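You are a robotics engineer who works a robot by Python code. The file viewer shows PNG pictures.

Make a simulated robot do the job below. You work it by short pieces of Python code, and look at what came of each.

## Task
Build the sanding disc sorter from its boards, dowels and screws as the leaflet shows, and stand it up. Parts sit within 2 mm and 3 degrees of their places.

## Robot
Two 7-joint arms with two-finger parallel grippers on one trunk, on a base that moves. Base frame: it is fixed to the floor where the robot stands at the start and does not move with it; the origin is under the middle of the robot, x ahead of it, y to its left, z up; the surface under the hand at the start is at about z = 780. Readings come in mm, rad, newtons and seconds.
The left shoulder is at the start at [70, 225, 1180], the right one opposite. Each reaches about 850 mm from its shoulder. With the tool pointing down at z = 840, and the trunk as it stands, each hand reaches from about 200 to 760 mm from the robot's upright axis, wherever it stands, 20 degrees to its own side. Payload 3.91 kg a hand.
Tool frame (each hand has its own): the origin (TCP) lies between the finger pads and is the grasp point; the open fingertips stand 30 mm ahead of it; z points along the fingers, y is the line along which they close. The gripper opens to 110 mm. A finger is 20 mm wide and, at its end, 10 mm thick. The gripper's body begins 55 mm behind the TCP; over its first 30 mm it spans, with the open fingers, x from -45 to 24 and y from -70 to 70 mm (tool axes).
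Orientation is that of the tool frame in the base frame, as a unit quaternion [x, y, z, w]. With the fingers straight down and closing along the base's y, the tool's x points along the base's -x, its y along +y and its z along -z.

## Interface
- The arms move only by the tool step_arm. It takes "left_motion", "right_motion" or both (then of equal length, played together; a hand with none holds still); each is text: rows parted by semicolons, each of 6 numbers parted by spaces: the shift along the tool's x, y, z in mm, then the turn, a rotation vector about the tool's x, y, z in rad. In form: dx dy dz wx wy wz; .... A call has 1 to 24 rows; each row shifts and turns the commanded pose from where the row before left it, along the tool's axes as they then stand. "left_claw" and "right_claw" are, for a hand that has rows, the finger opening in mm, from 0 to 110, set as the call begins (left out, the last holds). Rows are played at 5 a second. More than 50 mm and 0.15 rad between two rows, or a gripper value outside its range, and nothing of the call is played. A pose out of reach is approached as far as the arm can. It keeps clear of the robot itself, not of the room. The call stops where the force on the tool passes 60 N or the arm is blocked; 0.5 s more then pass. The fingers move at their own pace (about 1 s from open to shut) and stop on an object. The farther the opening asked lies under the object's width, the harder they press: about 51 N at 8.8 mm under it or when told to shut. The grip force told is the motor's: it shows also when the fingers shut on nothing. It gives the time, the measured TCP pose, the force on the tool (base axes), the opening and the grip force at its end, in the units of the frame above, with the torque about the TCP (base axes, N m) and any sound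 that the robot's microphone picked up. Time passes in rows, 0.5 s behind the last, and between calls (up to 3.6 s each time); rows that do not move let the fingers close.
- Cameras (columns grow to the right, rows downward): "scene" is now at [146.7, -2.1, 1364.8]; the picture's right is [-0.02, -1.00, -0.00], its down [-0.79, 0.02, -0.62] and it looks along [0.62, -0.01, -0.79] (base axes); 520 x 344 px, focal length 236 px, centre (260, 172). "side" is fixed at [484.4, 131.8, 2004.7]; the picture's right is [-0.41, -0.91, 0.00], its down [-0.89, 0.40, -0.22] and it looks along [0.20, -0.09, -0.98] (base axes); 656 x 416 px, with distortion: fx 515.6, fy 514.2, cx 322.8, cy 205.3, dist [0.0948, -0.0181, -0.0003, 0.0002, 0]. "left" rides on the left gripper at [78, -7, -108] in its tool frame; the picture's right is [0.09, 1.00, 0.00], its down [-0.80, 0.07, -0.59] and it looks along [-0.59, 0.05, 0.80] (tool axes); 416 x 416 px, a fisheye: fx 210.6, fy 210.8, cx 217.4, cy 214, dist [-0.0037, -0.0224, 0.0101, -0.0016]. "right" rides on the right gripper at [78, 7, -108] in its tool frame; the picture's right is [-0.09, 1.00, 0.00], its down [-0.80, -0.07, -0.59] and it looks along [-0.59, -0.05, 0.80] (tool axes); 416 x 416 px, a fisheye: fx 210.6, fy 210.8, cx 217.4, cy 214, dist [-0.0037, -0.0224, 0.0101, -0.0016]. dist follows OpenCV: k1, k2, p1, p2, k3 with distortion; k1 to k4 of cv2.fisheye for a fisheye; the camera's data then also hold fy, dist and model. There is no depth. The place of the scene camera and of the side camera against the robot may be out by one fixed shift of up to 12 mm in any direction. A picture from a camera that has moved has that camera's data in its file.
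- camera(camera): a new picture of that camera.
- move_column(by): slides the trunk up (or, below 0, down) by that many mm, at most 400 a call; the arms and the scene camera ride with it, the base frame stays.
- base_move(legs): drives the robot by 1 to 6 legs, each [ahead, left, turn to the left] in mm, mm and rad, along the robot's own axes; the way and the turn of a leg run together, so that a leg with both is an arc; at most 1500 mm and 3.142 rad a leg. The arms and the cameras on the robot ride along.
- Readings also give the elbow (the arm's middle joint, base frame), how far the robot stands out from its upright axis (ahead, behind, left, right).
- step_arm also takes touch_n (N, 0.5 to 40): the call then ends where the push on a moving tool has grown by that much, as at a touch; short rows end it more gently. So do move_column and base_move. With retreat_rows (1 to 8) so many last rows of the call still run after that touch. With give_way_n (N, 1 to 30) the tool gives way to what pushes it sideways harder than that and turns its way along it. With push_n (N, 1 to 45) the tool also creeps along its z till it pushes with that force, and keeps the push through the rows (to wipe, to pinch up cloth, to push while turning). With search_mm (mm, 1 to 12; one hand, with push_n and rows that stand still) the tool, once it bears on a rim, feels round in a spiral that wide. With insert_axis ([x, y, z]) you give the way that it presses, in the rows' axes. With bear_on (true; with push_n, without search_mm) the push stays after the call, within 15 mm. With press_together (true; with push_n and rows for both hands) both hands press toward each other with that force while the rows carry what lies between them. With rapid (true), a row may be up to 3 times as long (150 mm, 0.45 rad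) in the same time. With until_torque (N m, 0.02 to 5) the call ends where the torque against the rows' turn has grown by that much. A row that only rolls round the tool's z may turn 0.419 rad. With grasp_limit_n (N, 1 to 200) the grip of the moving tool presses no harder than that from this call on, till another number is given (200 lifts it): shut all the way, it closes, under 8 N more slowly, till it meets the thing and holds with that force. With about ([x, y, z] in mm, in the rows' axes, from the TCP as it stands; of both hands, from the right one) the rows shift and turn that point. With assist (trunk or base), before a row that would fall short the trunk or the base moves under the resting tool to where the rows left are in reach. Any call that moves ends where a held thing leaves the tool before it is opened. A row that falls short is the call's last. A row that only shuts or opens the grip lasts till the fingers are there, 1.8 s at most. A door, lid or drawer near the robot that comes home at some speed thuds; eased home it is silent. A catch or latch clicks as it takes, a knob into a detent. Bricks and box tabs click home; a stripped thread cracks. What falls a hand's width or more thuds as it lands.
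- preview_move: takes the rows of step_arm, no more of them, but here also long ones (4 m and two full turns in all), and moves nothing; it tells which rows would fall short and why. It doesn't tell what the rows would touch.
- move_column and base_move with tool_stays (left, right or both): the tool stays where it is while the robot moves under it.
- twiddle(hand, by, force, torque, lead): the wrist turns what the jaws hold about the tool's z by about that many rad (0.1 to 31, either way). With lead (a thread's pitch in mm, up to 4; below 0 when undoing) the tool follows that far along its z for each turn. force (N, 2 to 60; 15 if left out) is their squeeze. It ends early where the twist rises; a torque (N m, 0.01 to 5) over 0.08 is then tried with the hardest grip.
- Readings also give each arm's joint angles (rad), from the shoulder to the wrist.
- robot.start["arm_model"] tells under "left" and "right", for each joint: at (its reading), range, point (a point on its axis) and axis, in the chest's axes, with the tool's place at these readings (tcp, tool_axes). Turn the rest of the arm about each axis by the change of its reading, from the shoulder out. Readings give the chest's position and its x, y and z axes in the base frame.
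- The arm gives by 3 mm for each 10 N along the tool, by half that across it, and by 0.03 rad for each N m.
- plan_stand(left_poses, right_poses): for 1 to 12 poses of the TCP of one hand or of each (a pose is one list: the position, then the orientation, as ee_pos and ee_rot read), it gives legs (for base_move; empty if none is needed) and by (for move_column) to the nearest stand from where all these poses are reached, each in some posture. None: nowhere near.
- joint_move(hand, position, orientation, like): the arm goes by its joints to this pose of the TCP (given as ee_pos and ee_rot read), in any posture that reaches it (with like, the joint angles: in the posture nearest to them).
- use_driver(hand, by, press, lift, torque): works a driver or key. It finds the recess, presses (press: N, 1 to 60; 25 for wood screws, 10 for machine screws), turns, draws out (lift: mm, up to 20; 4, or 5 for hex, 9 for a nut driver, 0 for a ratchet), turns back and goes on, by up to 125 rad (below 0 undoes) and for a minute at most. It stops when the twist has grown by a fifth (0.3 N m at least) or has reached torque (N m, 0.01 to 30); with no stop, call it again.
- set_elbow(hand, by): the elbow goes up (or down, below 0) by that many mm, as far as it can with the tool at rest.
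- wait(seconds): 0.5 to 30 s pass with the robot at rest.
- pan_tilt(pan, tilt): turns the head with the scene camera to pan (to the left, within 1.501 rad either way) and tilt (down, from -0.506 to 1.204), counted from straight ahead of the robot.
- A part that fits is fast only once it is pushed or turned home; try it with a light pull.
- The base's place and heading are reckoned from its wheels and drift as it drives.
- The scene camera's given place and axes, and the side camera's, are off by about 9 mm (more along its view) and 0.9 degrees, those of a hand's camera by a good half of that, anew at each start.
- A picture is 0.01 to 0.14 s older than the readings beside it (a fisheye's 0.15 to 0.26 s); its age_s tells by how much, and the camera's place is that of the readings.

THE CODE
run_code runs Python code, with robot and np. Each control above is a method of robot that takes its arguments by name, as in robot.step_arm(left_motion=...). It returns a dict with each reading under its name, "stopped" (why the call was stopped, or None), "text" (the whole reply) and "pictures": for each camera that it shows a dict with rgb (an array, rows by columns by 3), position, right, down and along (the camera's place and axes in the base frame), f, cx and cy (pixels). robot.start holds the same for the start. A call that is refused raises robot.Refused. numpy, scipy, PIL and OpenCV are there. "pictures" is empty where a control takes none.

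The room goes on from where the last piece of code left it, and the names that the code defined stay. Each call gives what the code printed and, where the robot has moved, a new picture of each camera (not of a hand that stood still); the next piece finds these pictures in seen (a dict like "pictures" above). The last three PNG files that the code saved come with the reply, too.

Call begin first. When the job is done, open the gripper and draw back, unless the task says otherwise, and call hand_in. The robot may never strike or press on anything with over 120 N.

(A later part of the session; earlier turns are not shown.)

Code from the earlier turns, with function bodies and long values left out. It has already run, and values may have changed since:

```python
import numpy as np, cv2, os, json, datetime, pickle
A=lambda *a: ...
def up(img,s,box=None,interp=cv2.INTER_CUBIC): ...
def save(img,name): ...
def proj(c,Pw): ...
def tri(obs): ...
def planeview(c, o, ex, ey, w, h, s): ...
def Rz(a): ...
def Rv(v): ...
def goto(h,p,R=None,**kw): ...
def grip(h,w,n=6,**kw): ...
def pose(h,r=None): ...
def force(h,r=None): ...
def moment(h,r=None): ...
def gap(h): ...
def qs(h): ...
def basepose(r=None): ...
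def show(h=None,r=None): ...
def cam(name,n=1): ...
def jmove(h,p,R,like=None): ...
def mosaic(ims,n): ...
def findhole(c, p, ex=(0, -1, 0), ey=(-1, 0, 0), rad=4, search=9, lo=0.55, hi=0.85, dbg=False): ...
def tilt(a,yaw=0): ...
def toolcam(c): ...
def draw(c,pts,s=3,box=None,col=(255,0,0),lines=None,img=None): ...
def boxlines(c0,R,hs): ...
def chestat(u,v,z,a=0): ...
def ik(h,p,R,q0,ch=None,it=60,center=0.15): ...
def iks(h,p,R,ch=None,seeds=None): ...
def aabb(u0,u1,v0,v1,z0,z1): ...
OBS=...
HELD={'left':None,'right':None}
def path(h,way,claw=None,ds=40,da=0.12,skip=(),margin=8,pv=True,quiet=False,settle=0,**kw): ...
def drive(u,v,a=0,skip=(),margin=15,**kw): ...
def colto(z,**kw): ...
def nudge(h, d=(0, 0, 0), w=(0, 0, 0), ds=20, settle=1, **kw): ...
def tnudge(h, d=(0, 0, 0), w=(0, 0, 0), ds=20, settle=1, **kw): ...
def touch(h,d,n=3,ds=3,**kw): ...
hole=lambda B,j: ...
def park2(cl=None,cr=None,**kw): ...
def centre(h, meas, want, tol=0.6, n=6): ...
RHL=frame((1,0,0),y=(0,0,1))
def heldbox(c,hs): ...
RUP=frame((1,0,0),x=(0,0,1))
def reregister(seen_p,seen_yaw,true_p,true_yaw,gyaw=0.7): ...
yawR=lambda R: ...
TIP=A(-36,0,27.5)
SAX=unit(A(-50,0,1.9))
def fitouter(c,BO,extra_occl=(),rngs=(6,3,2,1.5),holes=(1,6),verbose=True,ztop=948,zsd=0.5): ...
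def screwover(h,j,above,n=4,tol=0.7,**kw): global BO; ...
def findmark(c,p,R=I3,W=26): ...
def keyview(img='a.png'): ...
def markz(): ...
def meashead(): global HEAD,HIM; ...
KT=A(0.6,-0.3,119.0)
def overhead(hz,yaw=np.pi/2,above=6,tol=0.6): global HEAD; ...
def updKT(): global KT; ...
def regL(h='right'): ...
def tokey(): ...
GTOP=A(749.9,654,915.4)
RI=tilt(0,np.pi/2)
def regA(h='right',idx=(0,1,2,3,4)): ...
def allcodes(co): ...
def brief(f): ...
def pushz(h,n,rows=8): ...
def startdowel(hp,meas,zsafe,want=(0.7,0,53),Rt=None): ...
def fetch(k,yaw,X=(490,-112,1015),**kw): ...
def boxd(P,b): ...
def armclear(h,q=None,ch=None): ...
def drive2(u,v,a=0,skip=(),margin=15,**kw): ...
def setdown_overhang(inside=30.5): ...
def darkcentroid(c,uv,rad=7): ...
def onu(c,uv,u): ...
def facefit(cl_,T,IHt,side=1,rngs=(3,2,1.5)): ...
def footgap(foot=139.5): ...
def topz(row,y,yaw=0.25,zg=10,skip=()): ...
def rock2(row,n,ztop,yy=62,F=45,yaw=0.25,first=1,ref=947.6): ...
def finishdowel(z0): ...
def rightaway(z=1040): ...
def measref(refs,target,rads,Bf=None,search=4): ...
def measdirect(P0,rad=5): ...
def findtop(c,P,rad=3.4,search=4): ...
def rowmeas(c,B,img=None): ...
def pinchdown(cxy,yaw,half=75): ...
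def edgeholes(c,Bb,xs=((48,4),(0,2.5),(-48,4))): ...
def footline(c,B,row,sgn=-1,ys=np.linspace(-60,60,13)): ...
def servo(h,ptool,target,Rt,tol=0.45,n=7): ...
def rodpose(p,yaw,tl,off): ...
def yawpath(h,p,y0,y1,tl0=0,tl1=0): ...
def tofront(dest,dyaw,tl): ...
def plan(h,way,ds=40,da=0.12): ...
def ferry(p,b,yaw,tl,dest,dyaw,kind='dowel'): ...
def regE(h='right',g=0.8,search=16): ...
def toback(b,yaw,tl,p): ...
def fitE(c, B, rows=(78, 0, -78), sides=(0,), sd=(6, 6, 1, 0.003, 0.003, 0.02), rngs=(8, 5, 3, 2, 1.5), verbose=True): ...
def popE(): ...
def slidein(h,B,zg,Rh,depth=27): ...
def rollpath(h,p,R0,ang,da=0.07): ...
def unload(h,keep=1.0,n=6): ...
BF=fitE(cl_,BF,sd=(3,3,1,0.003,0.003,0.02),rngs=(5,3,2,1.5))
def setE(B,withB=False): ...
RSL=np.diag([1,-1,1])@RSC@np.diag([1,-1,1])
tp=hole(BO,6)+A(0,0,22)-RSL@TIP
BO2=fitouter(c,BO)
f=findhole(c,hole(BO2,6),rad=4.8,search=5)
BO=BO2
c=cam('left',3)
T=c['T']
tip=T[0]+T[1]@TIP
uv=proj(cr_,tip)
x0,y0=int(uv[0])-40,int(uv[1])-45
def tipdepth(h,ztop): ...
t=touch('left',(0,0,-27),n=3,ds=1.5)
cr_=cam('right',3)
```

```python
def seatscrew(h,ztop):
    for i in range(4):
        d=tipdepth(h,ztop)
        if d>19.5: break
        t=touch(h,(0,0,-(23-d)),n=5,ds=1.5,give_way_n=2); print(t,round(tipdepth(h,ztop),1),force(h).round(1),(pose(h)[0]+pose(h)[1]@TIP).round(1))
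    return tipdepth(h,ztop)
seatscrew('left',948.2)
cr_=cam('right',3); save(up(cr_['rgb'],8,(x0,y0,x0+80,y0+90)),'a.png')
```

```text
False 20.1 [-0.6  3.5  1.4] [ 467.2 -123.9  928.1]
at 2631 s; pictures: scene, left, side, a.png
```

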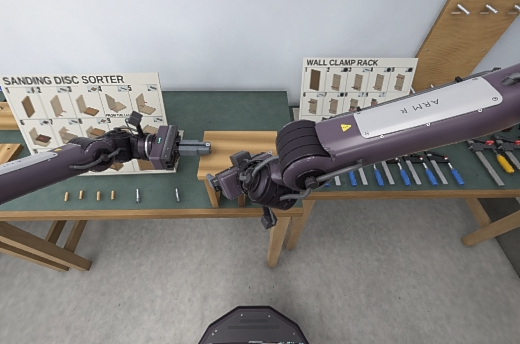

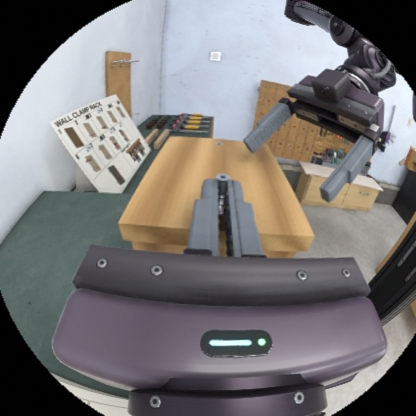

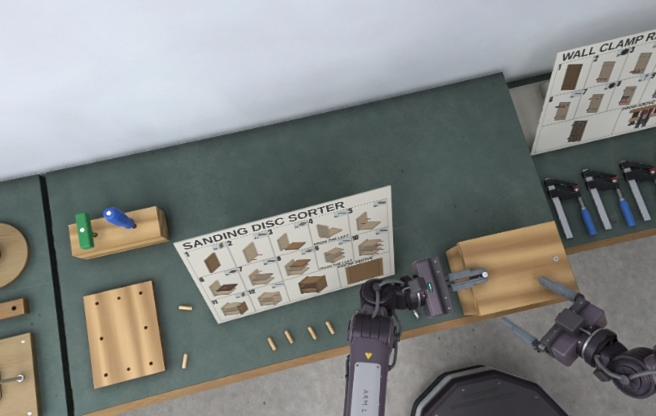

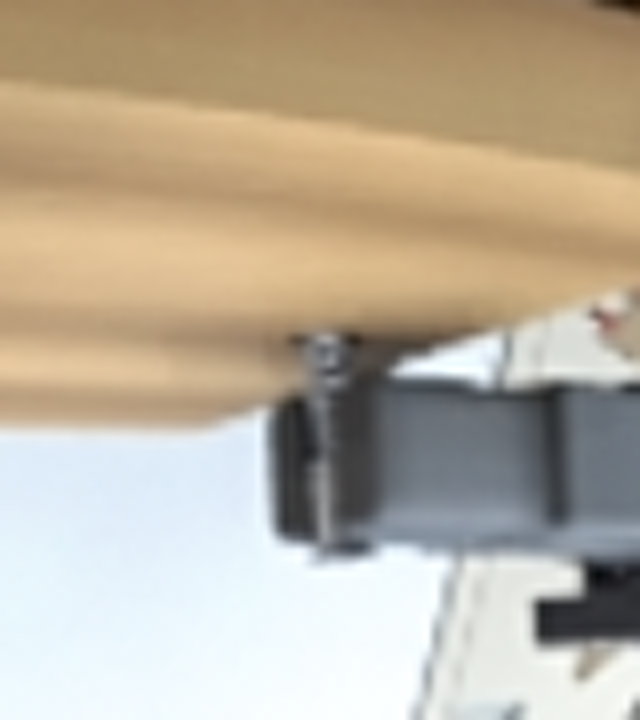

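```python
nudge('left',(0,0.7,0))
t=touch('left',(0,0,-2.5),n=3,ds=1); print(t,round(tipdepth('left',948.2),1),force('left').round(1))
grip('left',30,n=5)
nudge('left',(0,45,3),ds=10); nudge('left',(0,40,50))
cl_=cam('left',3); cr_=cam('right',3)
hp=hole(BO,6)
a1=planeview(cr_,hp+A(0,0,15),A(0,-1,0),A(0,0,-1),40,50,12); a2=planeview(cl_,hp+A(0,0,15),A(-1,0,0),A(0,0,-1),40,50,12)
for a_ in (a1,a2):
    for z in (0,10,20,30): cv2.drawMarker(a_,(240,int((40-z)*12)),(255,0,0),cv2.MARKER_CROSS,11,1)
save(mosaic([a1,a2],2),'a.png')
```

```text
True 20.7 [ 0.1 -0.3  1.1]
at 2637 s; pictures: scene, left, side, a.png
```

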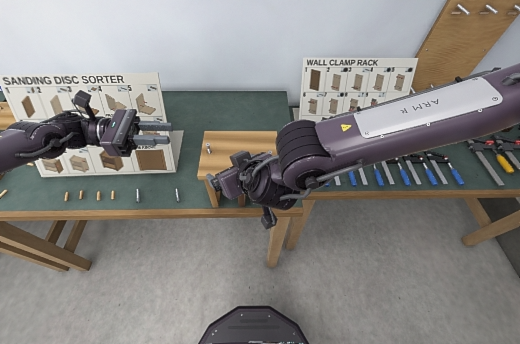

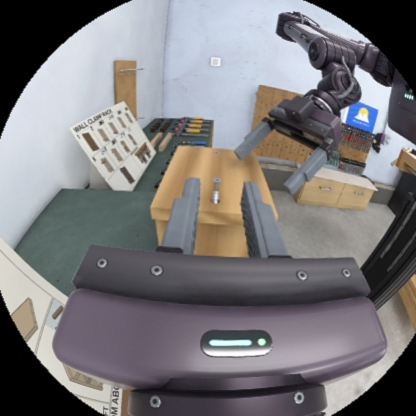

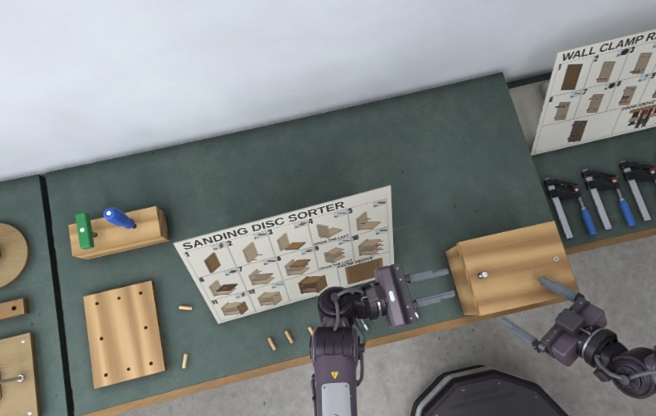

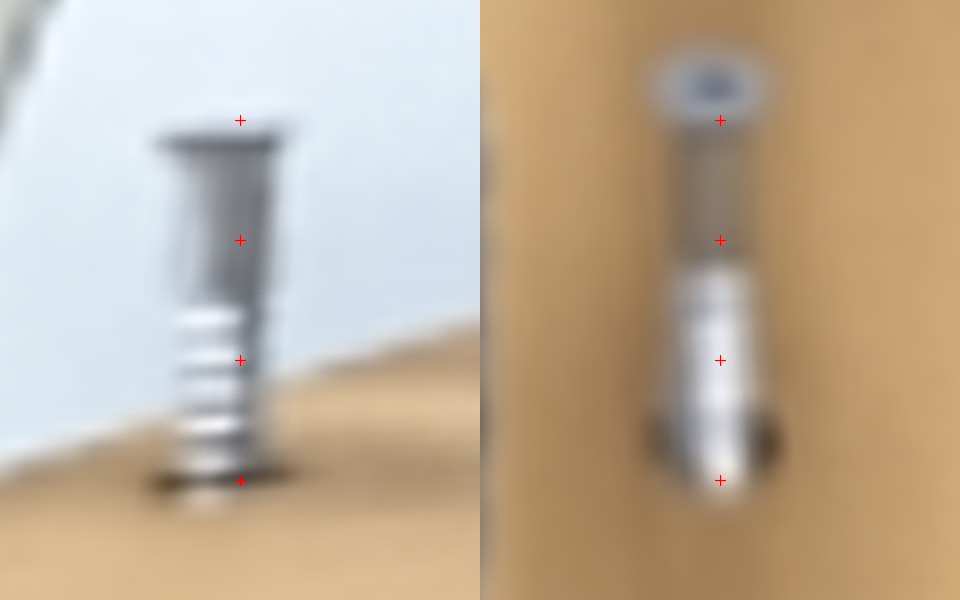

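```python
OBS['screw']=aabb(hp[0]-6,hp[0]+6,hp[1]-6,hp[1]+6,948,978)
r=path('right',[(A(350,-330,1040),tilt(0.6,0.6))],claw=22)
r=path('left',[(A(450,20,1050),tilt(-0.8,-4.71)),(A(430,50,1060),tilt(0,-4.71)),(A(400,60,1060),tilt(0,-3.5)),(A(380,70,1060),tilt(0,-2.3)),(A(350,70,1050),tilt(0.2,-1.2))],claw=22)
park2(22,22); print(qs('left').round(2),qs('right').round(2))
r=colto(1320)
r=drive(-130,-230,0)
tokey()
r=path('right',[(A(560,560,1080),tilt(0.2,1.2)),(A(560,640,1000),RI)],claw=104)
regL('right'); regL('right')
show()
```

```text
[ 2.17  1.66 -2.15  2.14 -1.18  0.28  1.56] [ 1.99  1.67 -2.    2.16 -1.14  0.28  1.57]
board [529.64 634.53 796.97] yaw -0.0007 normal [0.0001, 0.0004, 1.0] holes [0, 1, 2, 3, 4, 5, 6, 7] px 0.04
frame shift [1.56 7.27 0.  ] -0.0023
board [531.2  641.8  796.96] yaw -0.003 normal [0.0002, 0.0004, 1.0] holes [0, 1, 2, 3, 4, 5, 6, 7] px 0.04
frame shift [-0. -0.  0.] -0.0004
left p [ 418.02 1139.85 1080.4 ] z [0.305, -0.402, -0.863] y [0.364, 0.887, -0.284] F [-0.3  0.5 -0.3] M [0.   0.03 0.03] gap 22.5 0.0 q [ 2.21  1.67 -2.19  2.15 -1.19  0.28  1.56]
right p [ 561.55  647.46 1000.4 ] z [0.003, -0.002, -1.0] y [-1.0, 0.007, -0.003] F [ 0.2  0.5 -0.5] M [ 0.01 -0.01 -0.01] gap 104.1 0.1 q [ 1.88  0.85 -2.13  2.04 -1.19  0.03  1.39]
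base [106.936, 747.231, 0.245] chest z 1318.0 t 2667.0
at 2667 s; pictures: scene, right, left, side
```

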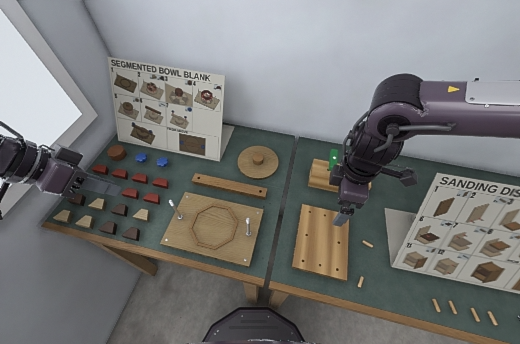

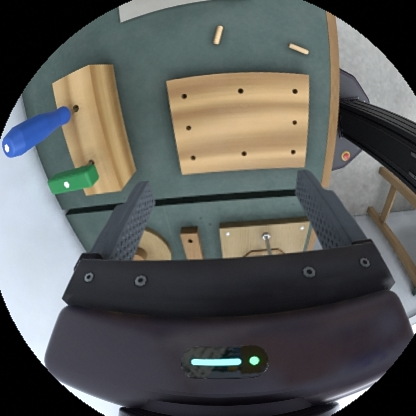

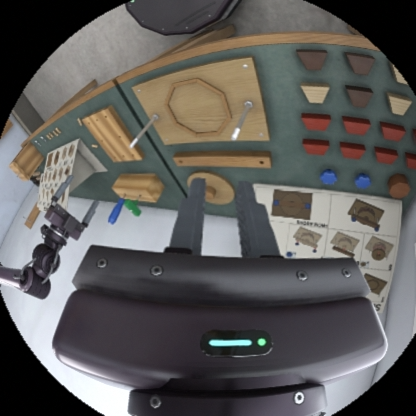

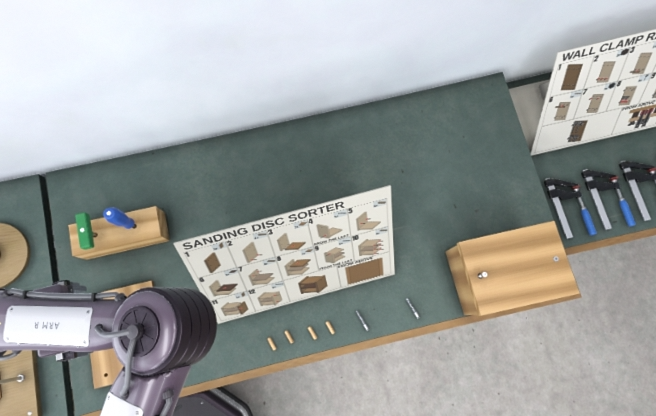

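```python
obs=[]; ims=[]
for p in (A(700,650,1010),A(750,654,975)):
    r=goto('right',p,RI,settle=2)
    c=cam('right',3); m,sz=findmark(c,GTOP); obs.append((c,proj(c,m))); print(m,sz)
print(tri(obs))
GTOP=tri(obs)[0]
c=obs[1][0]
im1=planeview(c,GTOP,A(1,0,0),A(0,-1,0),100,50,8)
im2=planeview(c,A(752.4,653.6,880),A(1,0,0),A(0,0,-1),100,90,8)
for z in (848,880,915.4): cv2.drawMarker(im2,(400,int((925-z)*8)),(255,0,0),cv2.MARKER_CROSS,15,1)
cv2.line(im1,(0,200),(800,200),(255,0,0),1); cv2.line(im1,(400,0),(400,400),(255,0,0),1)
save(np.vstack([im1,im2]),'a.png')
```

```text
[749.62 651.01 915.4 ] 7.386176
[750.45 653.55 915.4 ] 7.463679
(array([750.21, 652.55, 914.71]), [1.2061412472107684, 1.4647921812858242])
at 2671 s; pictures: scene, right, side, a.png
```

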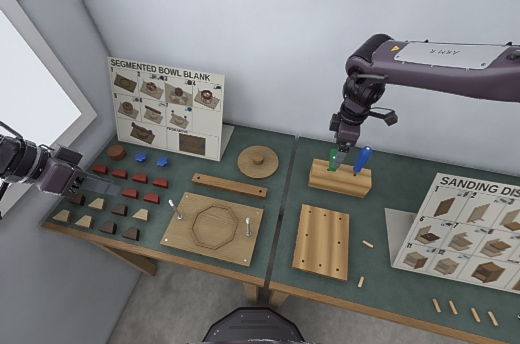

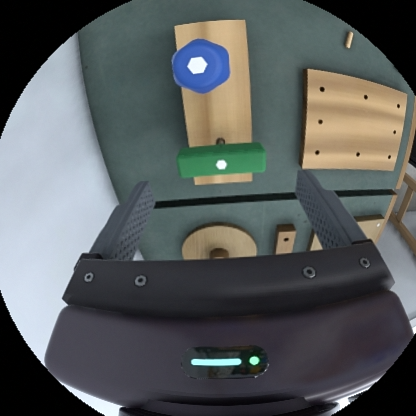

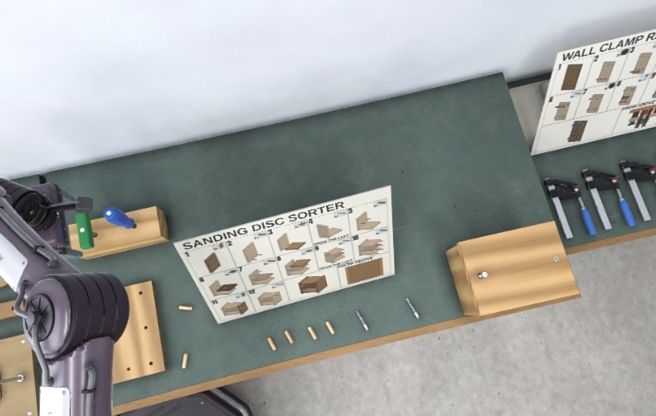

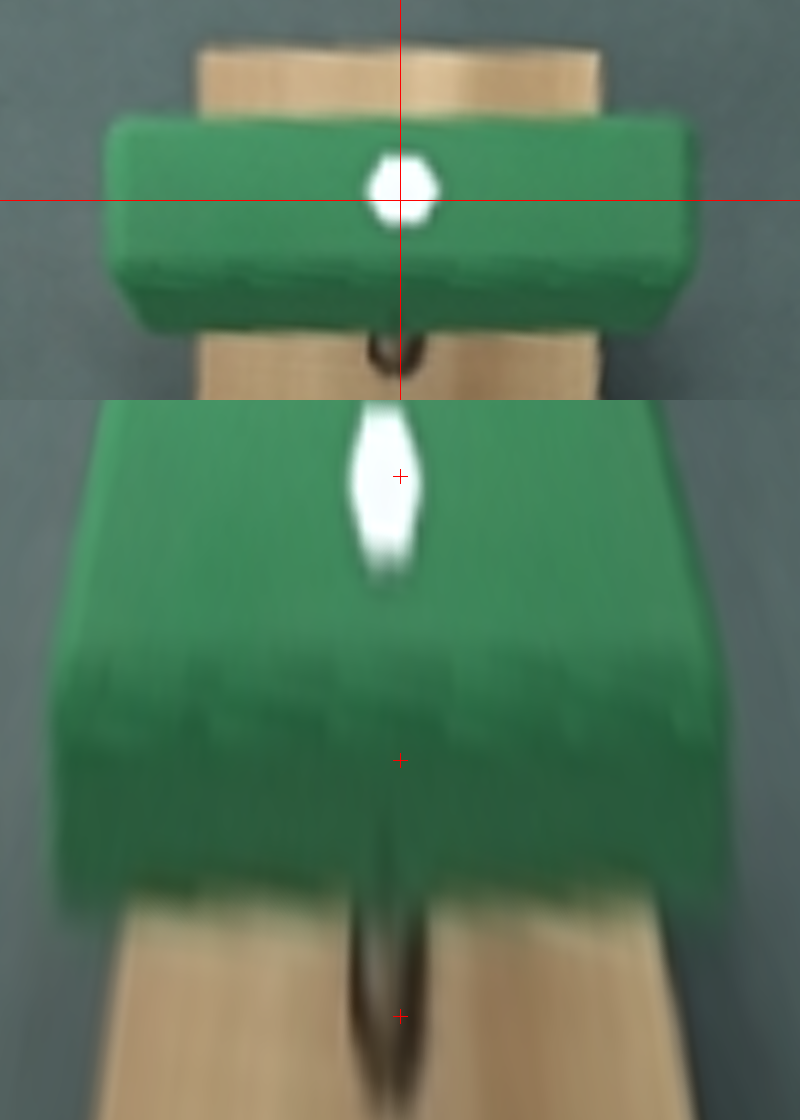

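```python
r=path('right',[(A(680,655,1000),tilt(0.3,0.8)),(A(665,655,935),tilt(0.55,0.0))],settle=2)
c3=cam('right',4)
im2=planeview(c3,A(750.5,653.6,880),A(0,-1,0),A(0,0,-1),50,90,10)
for z in (848,870,890,915.4): cv2.drawMarker(im2,(250,int((925-z)*10)),(255,0,0),cv2.MARKER_CROSS,15,1)
save(im2,'a.png')
def shaftx(c,P0,ex,zs,W=8):
    from scipy.ndimage import map_coordinates
    out=[]; xs=np.arange(-W,W+0.01,0.1); im=c['rgb'].astype(float)
    for z in zs:
        uv=proj(c,np.array([A(P0[0],P0[1],z)+A(ex)*x for x in xs]))
        v=np.stack([map_coordinates(im[...,k],[uv[:,1],uv[:,0]],order=1) for k in range(3)],1)
        bg=v[:15].mean(0)+(v[-15:].mean(0)-v[:15].mean(0))*np.linspace(0,1,len(xs))[:,None]
        w=np.linalg.norm(v-bg,axis=1); w=np.clip(w/w.max()-0.25,0,0.3); out.append((w*xs).sum()/w.sum())
    return np.array(out)
print(shaftx(c3,A(750.5,653.6,0),(0,1,0),[853,858,863,868,873,878]).round(2))
```

```text
[ 1.47  0.08 -0.02 -0.04 -0.05  0.1 ]
at 2674 s; pictures: scene, right, side, a.png
```

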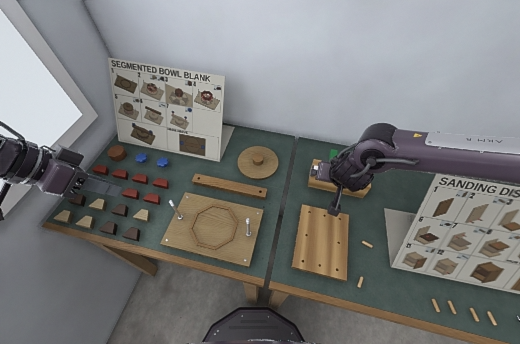

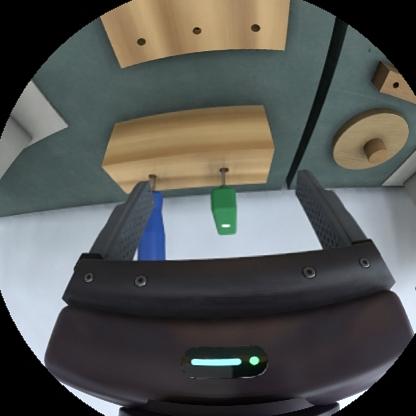

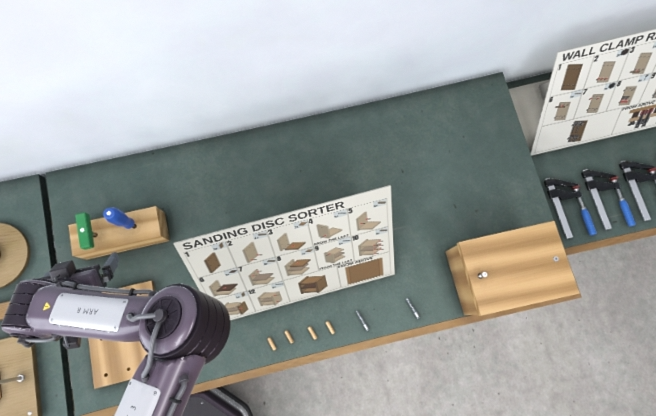

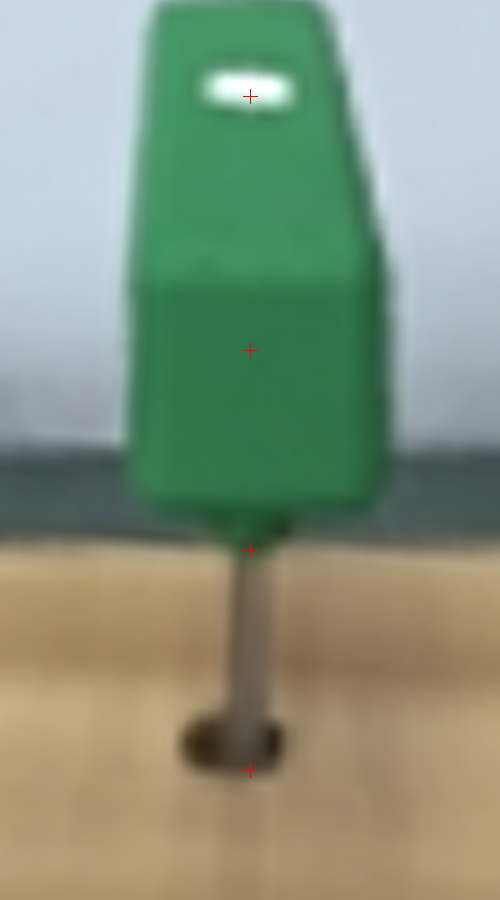

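```python
def gripkey(mark,Rk=None):
    Rk=RI if Rk is None else Rk
    path('right',[(A(690,655,1000),tilt(0.3,0.8)),(mark+A(0,0,50),Rk)],settle=2,claw=104)
    def mm():
        c=cam('right',2); m,_=findmark(c,mark); T=c['T']; return T[1].T@(m-T[0]),T[1].T@Rk[:,2]
    e=centre('right',mm,(0,0,48),tol=0.5)
    OBS.pop('green',None)
    t=touch('right',Rk[:,2]*(e[2]+16),n=4,ds=3); print(t,pose('right')[0])
    for i in range(3):
        tc=toolcam(cam('right',2)); m,_=findmark(tc,A(0,0,mark[2]*0+pose('right')[0][2]-mark[2])); print('mark',m.round(2))
        if np.abs(m[:2]).max()<0.6: break
        tnudge('right',A(m[0],m[1],0)*0.6,settle=2)
    grip('right',0,n=7,grasp_limit_n=200); print(gap('right'),force('right').round(1),markz())
gripkey(A(750.4,653.6,915.4))
t=touch('right',(0,0,45),n=6); t=touch('right',(0,0,45),n=6); print(t,gap('right'))
nudge('right',(0,0,25))
keyview(); updKT(); print(KT)
```

```text
centred 0 [-0.19  0.17 50.1 ] [-0.003, -0.003, 1.0]
False [750.52 651.97 897.9 ]
mark [ -0.69   0.35 -17.5 ]
mark [ -1.72   0.47 -17.4 ]
mark [ -0.55   0.15 -17.  ]
74.9 [0.3 0.1 1.4] [ -0.3    0.38 -17.46]
False 74.9
mark (array([ -1.93,   0.28, -15.7 ]), np.float32(5.693593))
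[  0.6   -0.3  112.56]
at 2694 s; pictures: scene, right, side, a.png
```

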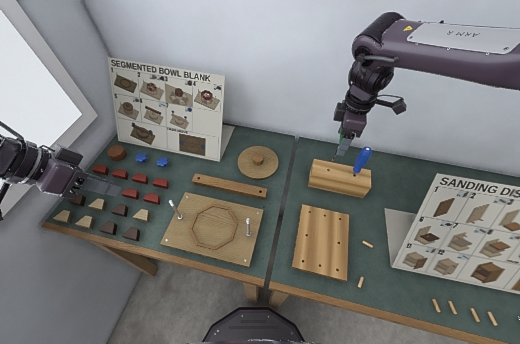

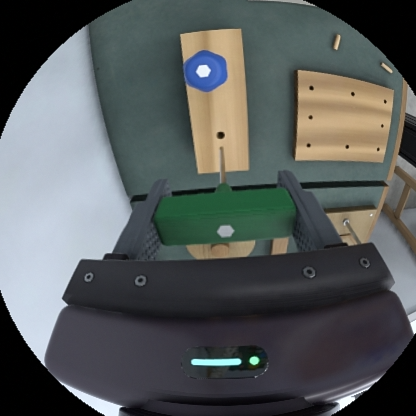

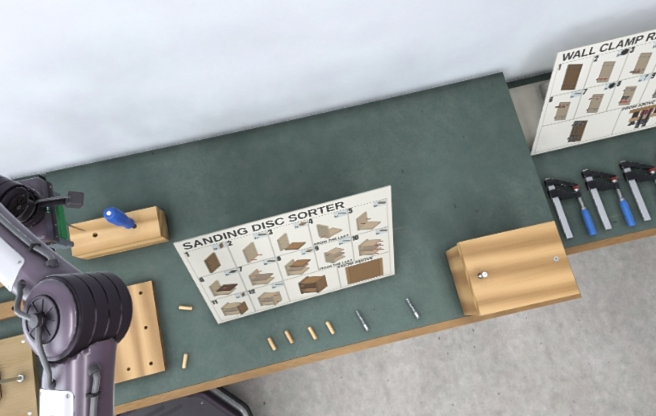

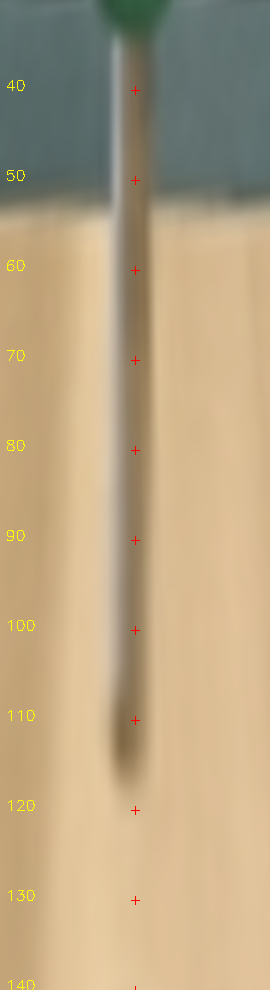

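```python
KT=A(0.3,-0.9,KT[2])
HELD['right']=heldbox((0,0,60),(4,4,55))
def fromkey(v):
    path('right',[(A(750,654,1040),RI),(A(600,640,1110),RI)])
    drive(-130,740,0.25); drive(-130,740,0)
    b=basepose(); goto('right',A(b[0]+470,b[1]-200,1130),RI)
    drive(-130,v,0)
fromkey(-200)
r=path('left',[(A(270,-120,960),Rv(A(0,-0.8,0))@tilt(0,-np.pi/2)),(A(300,-190,890),Rv(A(0.8,0,0))@RHL),(A(320,-200,862),RUP)],claw=44,settle=2)
cl_=cam('left',3); Bq=fitE(cl_,BF,sd=(12,12,1,0.003,0.003,0.03),rngs=(16,10,5,3,2,1.5))
save(draw(cl_,None,3,(60,20,380,280),lines=fitE.lines),'a.png'); show()
```

```text
Traceback (most recent call last):
  File "code202", line 9, in <module>
    r=path('left',[(A(270,-120,960),Rv(A(0,-0.8,0))@tilt(0,-np.pi/2)),(A(300,-190,890),Rv(A(0.8,0,0))@RHL),(A(320,-200,862),RUP)],claw=44,settle=2)
Unsafe: left hand would fall short: row 3 (row 3: the arm would meet the robot's body; short by 30.0 mm and 0.646 rad; another posture of the arm reaches the last pose; with assist the robot looks for a place from which the rows are in reach)
at 2707 s; pictures: scene, right, left, side
```

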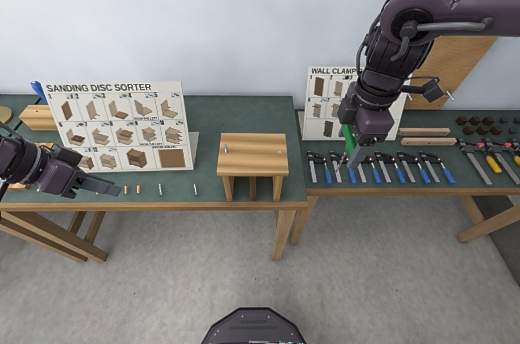

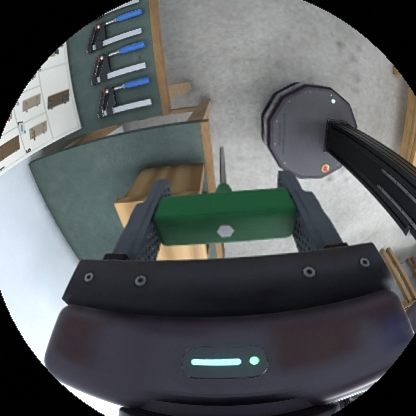

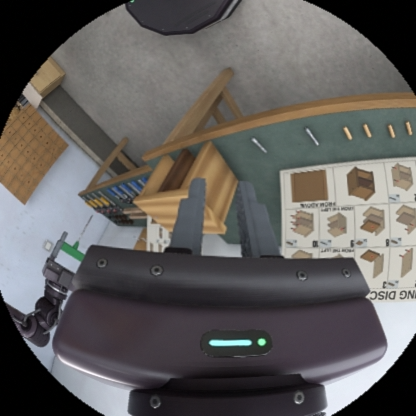

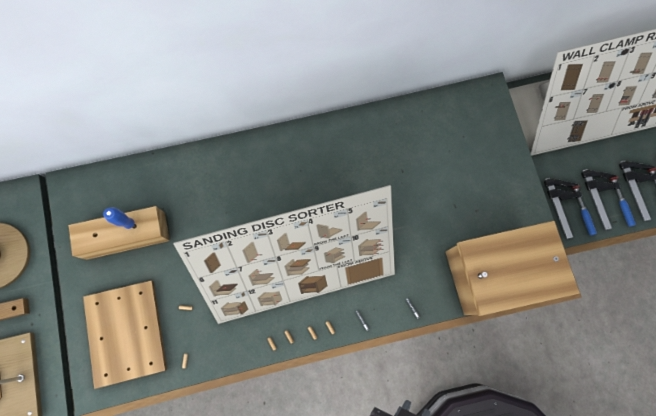

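```python
r=drive(-210,-170,0)
r=colto(1280)
r=path('left',[(A(270,-70,960),Rv(A(0,-0.8,0))@tilt(0,-np.pi/2)),(A(300,-110,890),Rv(A(0.8,0,0))@RHL),(A(325,-122,862),RUP)],claw=44,settle=2)
cl_=cam('left',3); Bq=fitE(cl_,BF,sd=(12,12,1,0.003,0.003,0.03),rngs=(16,10,5,3,2,1.5))
save(draw(cl_,None,3,(60,20,416,280),lines=fitE.lines),'a.png'); show()
```

```text
E [ 452.14 -191.78  926.32] turn [-0.0029, -0.004, 0.0094] n 166 med 0.13 inl 0.98
left p [ 328.44 -123.46  859.8 ] z [1.0, 0.003, 0.004] y [0.003, -1.0, 0.001] F [-0.5  0.6  0.3] M [-0.01  0.01 -0.02] gap 44.5 0.1 q [ 1.22 -0.14 -2.54  1.23 -1.14 -1.66  0.53]
right p [ 255.7  -374.93 1090.5 ] z [-0.003, -0.0, -1.0] y [-1.0, 0.001, 0.003] F [-0.5 -0.8  0.2] M [-0.02  0.01 -0.01] gap 74.9 50.2 q [ 2.21  0.71 -2.15  1.87 -1.31  0.41  1.07]
base [-212.753, -166.714, -0.007] chest z 1278.6 t 2717.2
at 2717 s; pictures: scene, right, left, side, a.png
```

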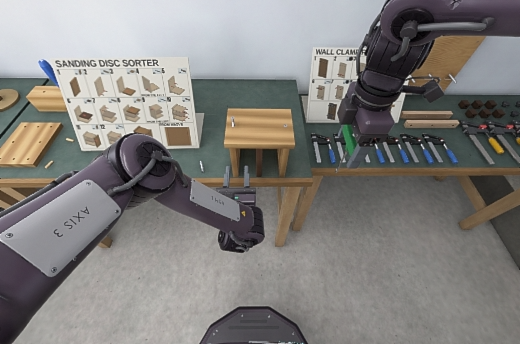

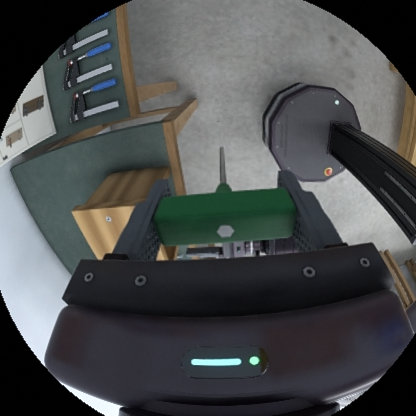

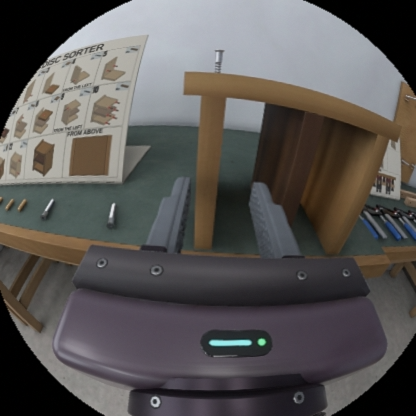

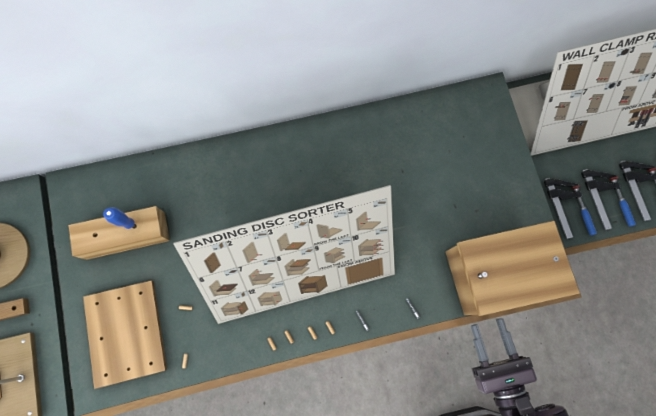

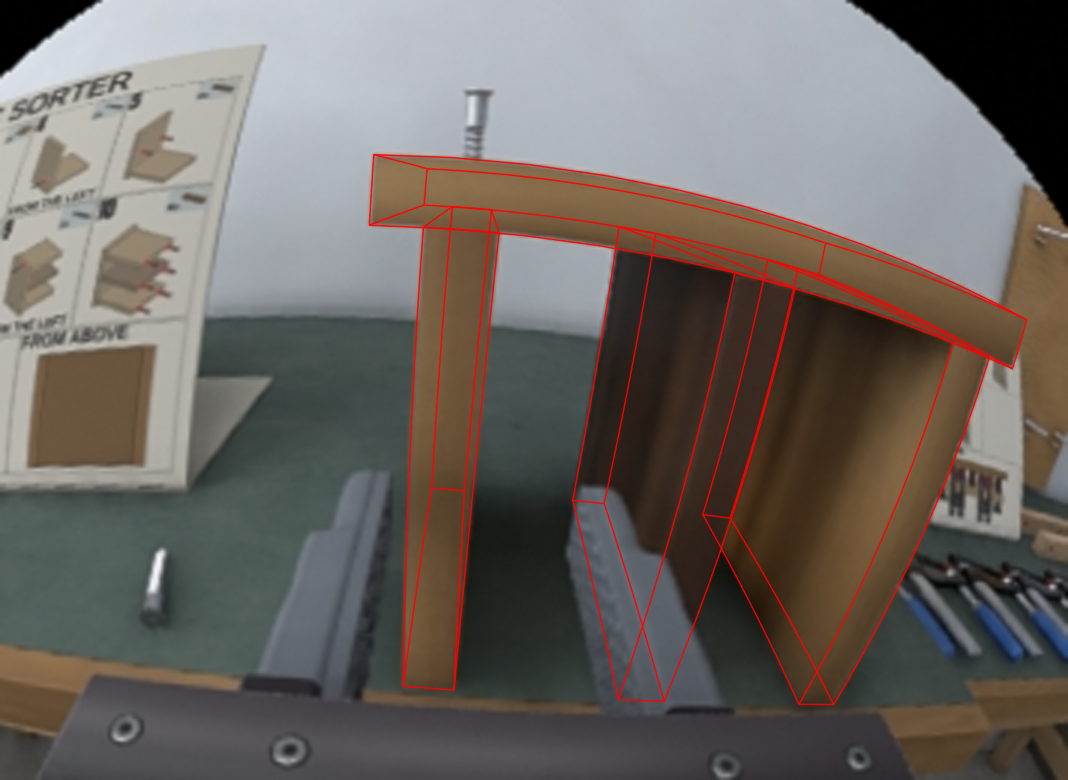

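```python
reregister(Bq[0],yawR(Bq[1]),BF[0],yawR(BF[1]),0.7)
r=drive(-400,-190,0)
b=basepose(); pL=A(b[0]+560,b[1]+70,900)
print([(s[0].round(2).tolist(),s[1]) for s in iks('left',pL,RUP)])
r=jmove('left',pL,RUP,like=[0.8,0.45,-1.8,1.3,1.1,-0.64,-2.1]); show()
r=drive(-230,-190,0)
r=goto('left',A(335,-122,862),RUP,settle=2)
cl_=cam('left',3); Bq=fitE(cl_,BF,sd=(12,12,1,0.003,0.003,0.03),rngs=(12,8,5,3,2,1.5))
show()
```

```text
frame shift [15.34 -8.38  0.  ] 0.0066
[([0.51, 0.37, -1.55, 1.34, 1.25, -0.41, -2.48], 0.21), ([1.38, -0.07, -2.56, 1.4, -1.05, -1.62, 0.47], 0.0)]
left p [ 154.73 -121.23  900.1 ] z [1.0, -0.004, -0.004] y [-0.004, -1.0, -0.001] F [-0.5 -0.   0. ] M [0.02 0.01 0.  ] gap 44.5 0.1 q [ 0.47  0.37 -1.5   1.36  1.23 -0.37 -2.52]
right p [  68.37 -394.49 1090.4 ] z [0.0, 0.0, -1.0] y [-1.0, -0.004, 0.0] F [ 0.4 -0.3 -1.8] M [ 0.   -0.01  0.02] gap 74.9 50.5 q [ 2.21  0.71 -2.15  1.87 -1.3   0.41  1.07]
base [-404.496, -190.713, -0.005] chest z 1279.9 t 2724.9
E [ 467.63 -198.89  928.45] turn [-0.0028, -0.0008, 0.0015] n 167 med 0.15 inl 0.96
left p [ 336.11 -120.53  861.4 ] z [1.0, -0.003, -0.001] y [-0.003, -1.0, 0.0] F [ 0.1 -0.2 -0.1] M [0.   0.03 0.02] gap 44.5 0.1 q [ 0.44  0.29 -1.49  1.18  1.21 -0.3  -2.41]
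right p [ 242.24 -395.09 1091.1 ] z [0.0, 0.0, -1.0] y [-1.0, -0.003, 0.0] F [-0.3  0.8  0.3] M [-0.   -0.02  0.  ] gap 74.9 51.2 q [ 2.21  0.71 -2.15  1.87 -1.3   0.41  1.07]
base [-222.851, -192.111, -0.003] chest z 1280.7 t 2728.1
at 2728 s; pictures: scene, right, left, side
```

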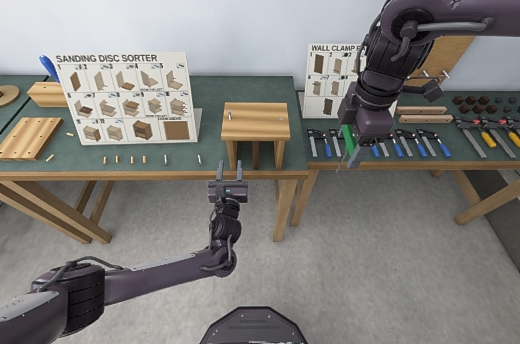

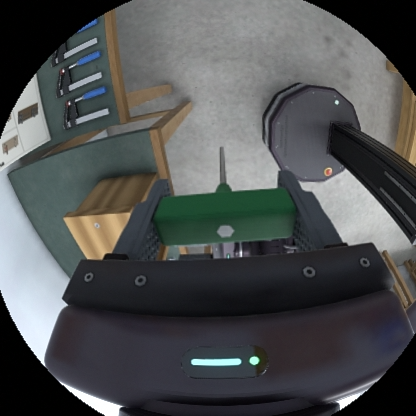

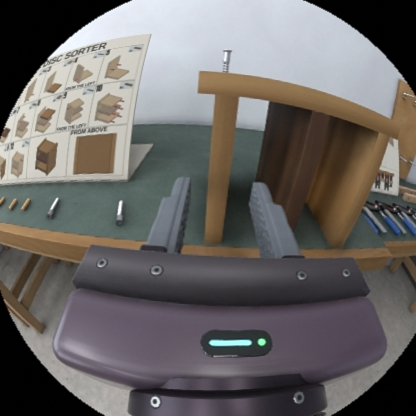

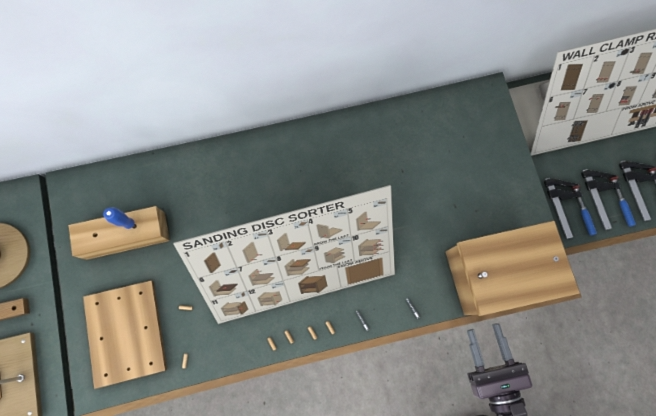

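```python
reregister(Bq[0],yawR(Bq[1]),BF[0],yawR(BF[1]),0.7)
for b in ((-90,-170),(-70,-130),(-100,-100)):
    ch=chestat(b[0],b[1],1290,0)
    print(b,[np.round(x,2) for x in ik('right',A(467,-122,1096),RI,qs('right'),ch)],[np.round(x,2) for x in ik('left',A(432,-122,862),RUP,qs('left'),ch)])
Ry=Rz(yawR(BF[1])+np.pi/2); tgt=BF[0]+BF[1]@A(-78,0,0); tgt[2]=862; tgt=tgt-Ry[:,0]*35; print(tgt)
SAVE=dict(OBS); popE()
r=goto('left',tgt-Ry[:,0]*80,Ry@RUP,margin=3,settle=1)
t=touch('left',Ry[:,0]*40,n=4); t=t or touch('left',Ry[:,0]*40,n=4); print(t,(pose('left')[0]-tgt).round(1))
OBS.update(SAVE)
r=drive(-90,-160,0,tool_stays='left')
print((pose('left')[0]-tgt).round(1),force('left'))
cl_=cam('left',3); Bq=fitE(cl_,BF,sd=(6,6,1,0.003,0.003,0.02),rngs=(8,5,3,2,1.5))
save(draw(cl_,None,3,(20,0,416,280),lines=fitE.lines),'a.png'); show()
```

```text
frame shift [-0.15 -1.27  0.  ] 0.001
(-90, -170) [array([ 1.99, -0.18, -2.14,  1.  , -1.24,  0.7 ,  1.18]), np.float64(0.01), np.float64(0.22)] [array([ 0.3 ,  0.23, -1.41,  1.19,  1.24, -0.19, -2.52]), np.float64(0.0), np.float64(0.23)]
(-70, -130) [array([ 2.04,  0.  , -2.09,  1.26, -1.22,  0.6 ,  1.24]), np.float64(0.0), np.float64(0.25)] [array([ 0.26,  0.12, -1.39,  1.14,  1.27, -0.15, -2.59]), np.float64(0.0), np.float64(0.2)]
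(-100, -100) [array([ 2.01,  0.02, -2.13,  1.15, -1.25,  0.62,  1.11]), np.float64(0.0), np.float64(0.22)] [array([ 0.39,  0.  , -1.51,  0.93,  1.28, -0.27, -2.47]), np.float64(0.0), np.float64(0.19)]
[ 432.74 -122.04  862.  ]
False [ 1.  -1.2  0.3]
[-1.7 -1.2  1.3] [-0.04 -0.63  0.1 ]
E [ 464.27 -201.81  930.88] turn [0.0066, -0.0011, 0.0065] n 55 med 0.11 inl 0.98
left p [ 431.05 -123.28  863.3 ] z [1.0, -0.006, 0.004] y [-0.006, -1.0, 0.001] F [-0.  -0.6  0.1] M [-0.02  0.01  0.02] gap 44.5 0.1 q [ 0.4   0.23 -1.53  1.19  1.31 -0.3  -2.5 ]
right p [ 374.55 -364.26 1091.2 ] z [0.0, 0.0, -1.0] y [-1.0, -0.004, 0.0] F [-0.5 -1.2 -0.5] M [-0.01  0.02 -0.02] gap 74.9 50.9 q [ 2.21  0.71 -2.15  1.87 -1.31  0.41  1.07]
base [-96.198, -157.754, -0.004] chest z 1279.1 t 2738.8
at 2739 s; pictures: scene, right, left, side, a.png
```

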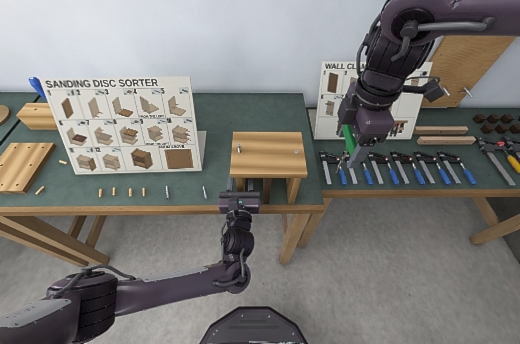

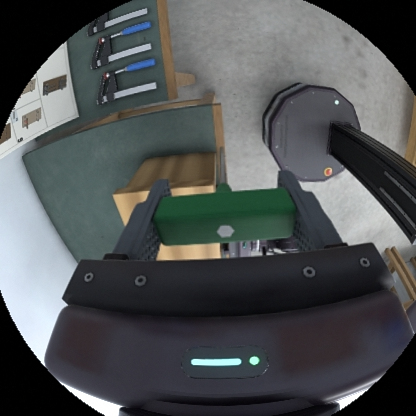

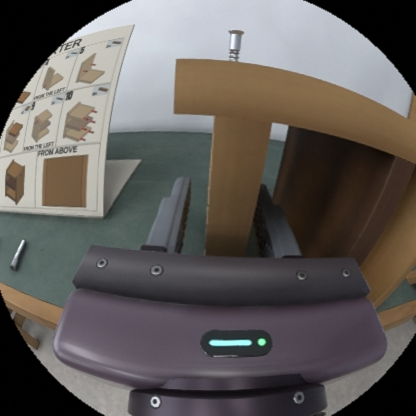

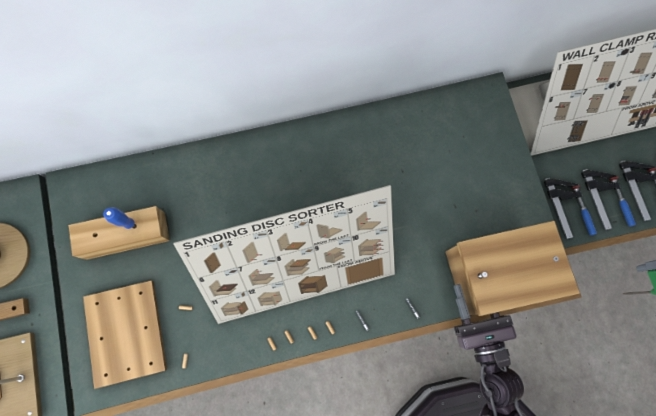

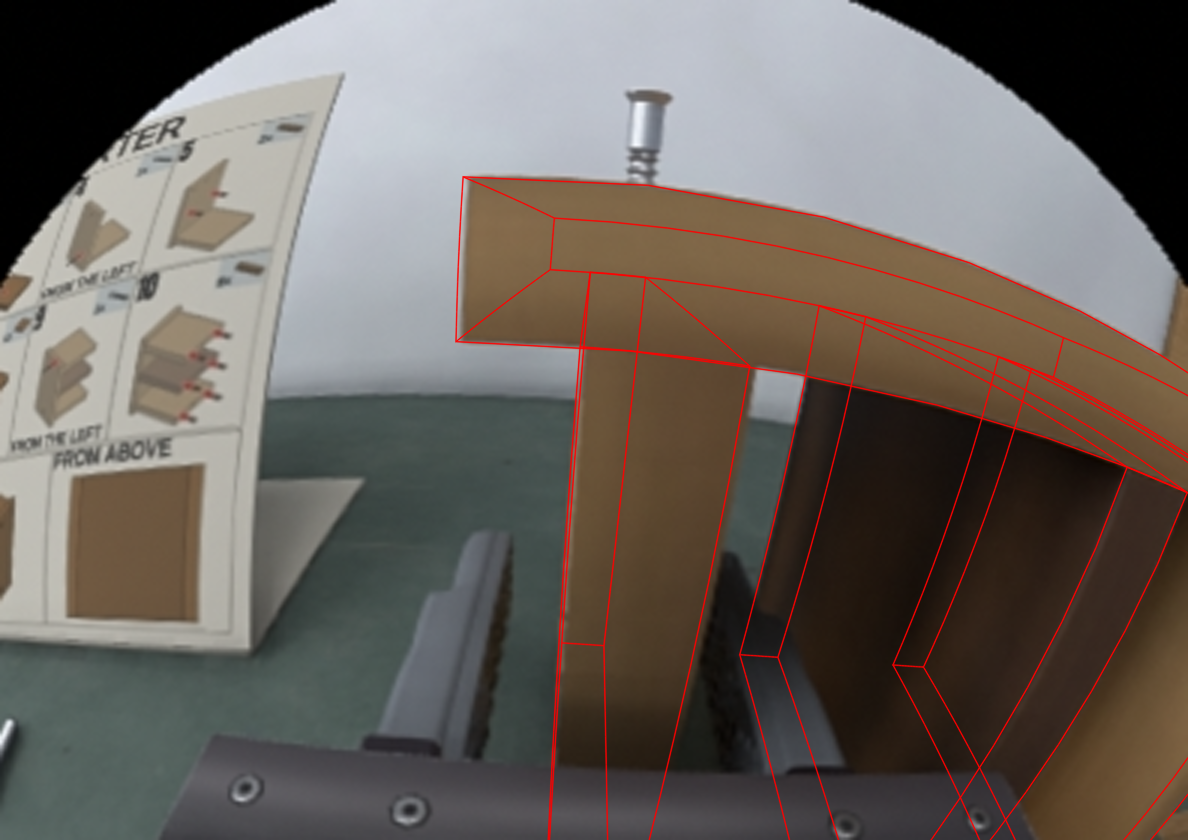

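```python
reregister(Bq[0],yawR(Bq[1]),BF[0],yawR(BF[1]),0.3)
grip('left',0,n=7); print(gap('left'),force('left').round(1),moment('left').round(2))
hp=hole(BO,6); HEAD=A(BF[0][0]+0.3,BF[0][1]+78,977.5); OBS.pop('screw',None)
def screwside(img='b.png'):
    c=cam('left',2); im=planeview(c,A(HEAD[0],HEAD[1],970),A(0,-1,0),A(0,0,-1),40,60,10)
    for z in (948,958,968,978,988): cv2.drawMarker(im,(200,int((1000-z)*10)),(255,0,0),cv2.MARKER_CROSS,11,1)
    return im
r=goto('right',A(HEAD[0],HEAD[1]-20,1125),RI)
overhead(977.5)
save(mosaic([screwside(),cv2.resize(HIM,(400,600))],2),'a.png'); show('right')
```

```text
frame shift [3.21 1.65 0.  ] 0.002
17.9 [0.5 1.4 0.2] [-0.07 -0.76  0.11]
   head [ 471.53 -120.91  977.5 ] 0.62
   head [ 470.86 -120.    977.5 ] 0.57
centred 1 [  0.24  -0.63 127.84] [-0.005, 0.002, -1.0]
right p [ 471.65 -120.25 1094.5 ] z [-0.002, 0.007, -1.0] y [-1.0, 0.003, 0.002] F [ 0.2 -0.1 -0.2] M [ 0.01 -0.02  0.  ] gap 74.9 50.9 q [ 2.02 -0.15 -2.13  1.02 -1.26  0.71  1.15]
at 2746 s; pictures: scene, right, left, side, a.png
```

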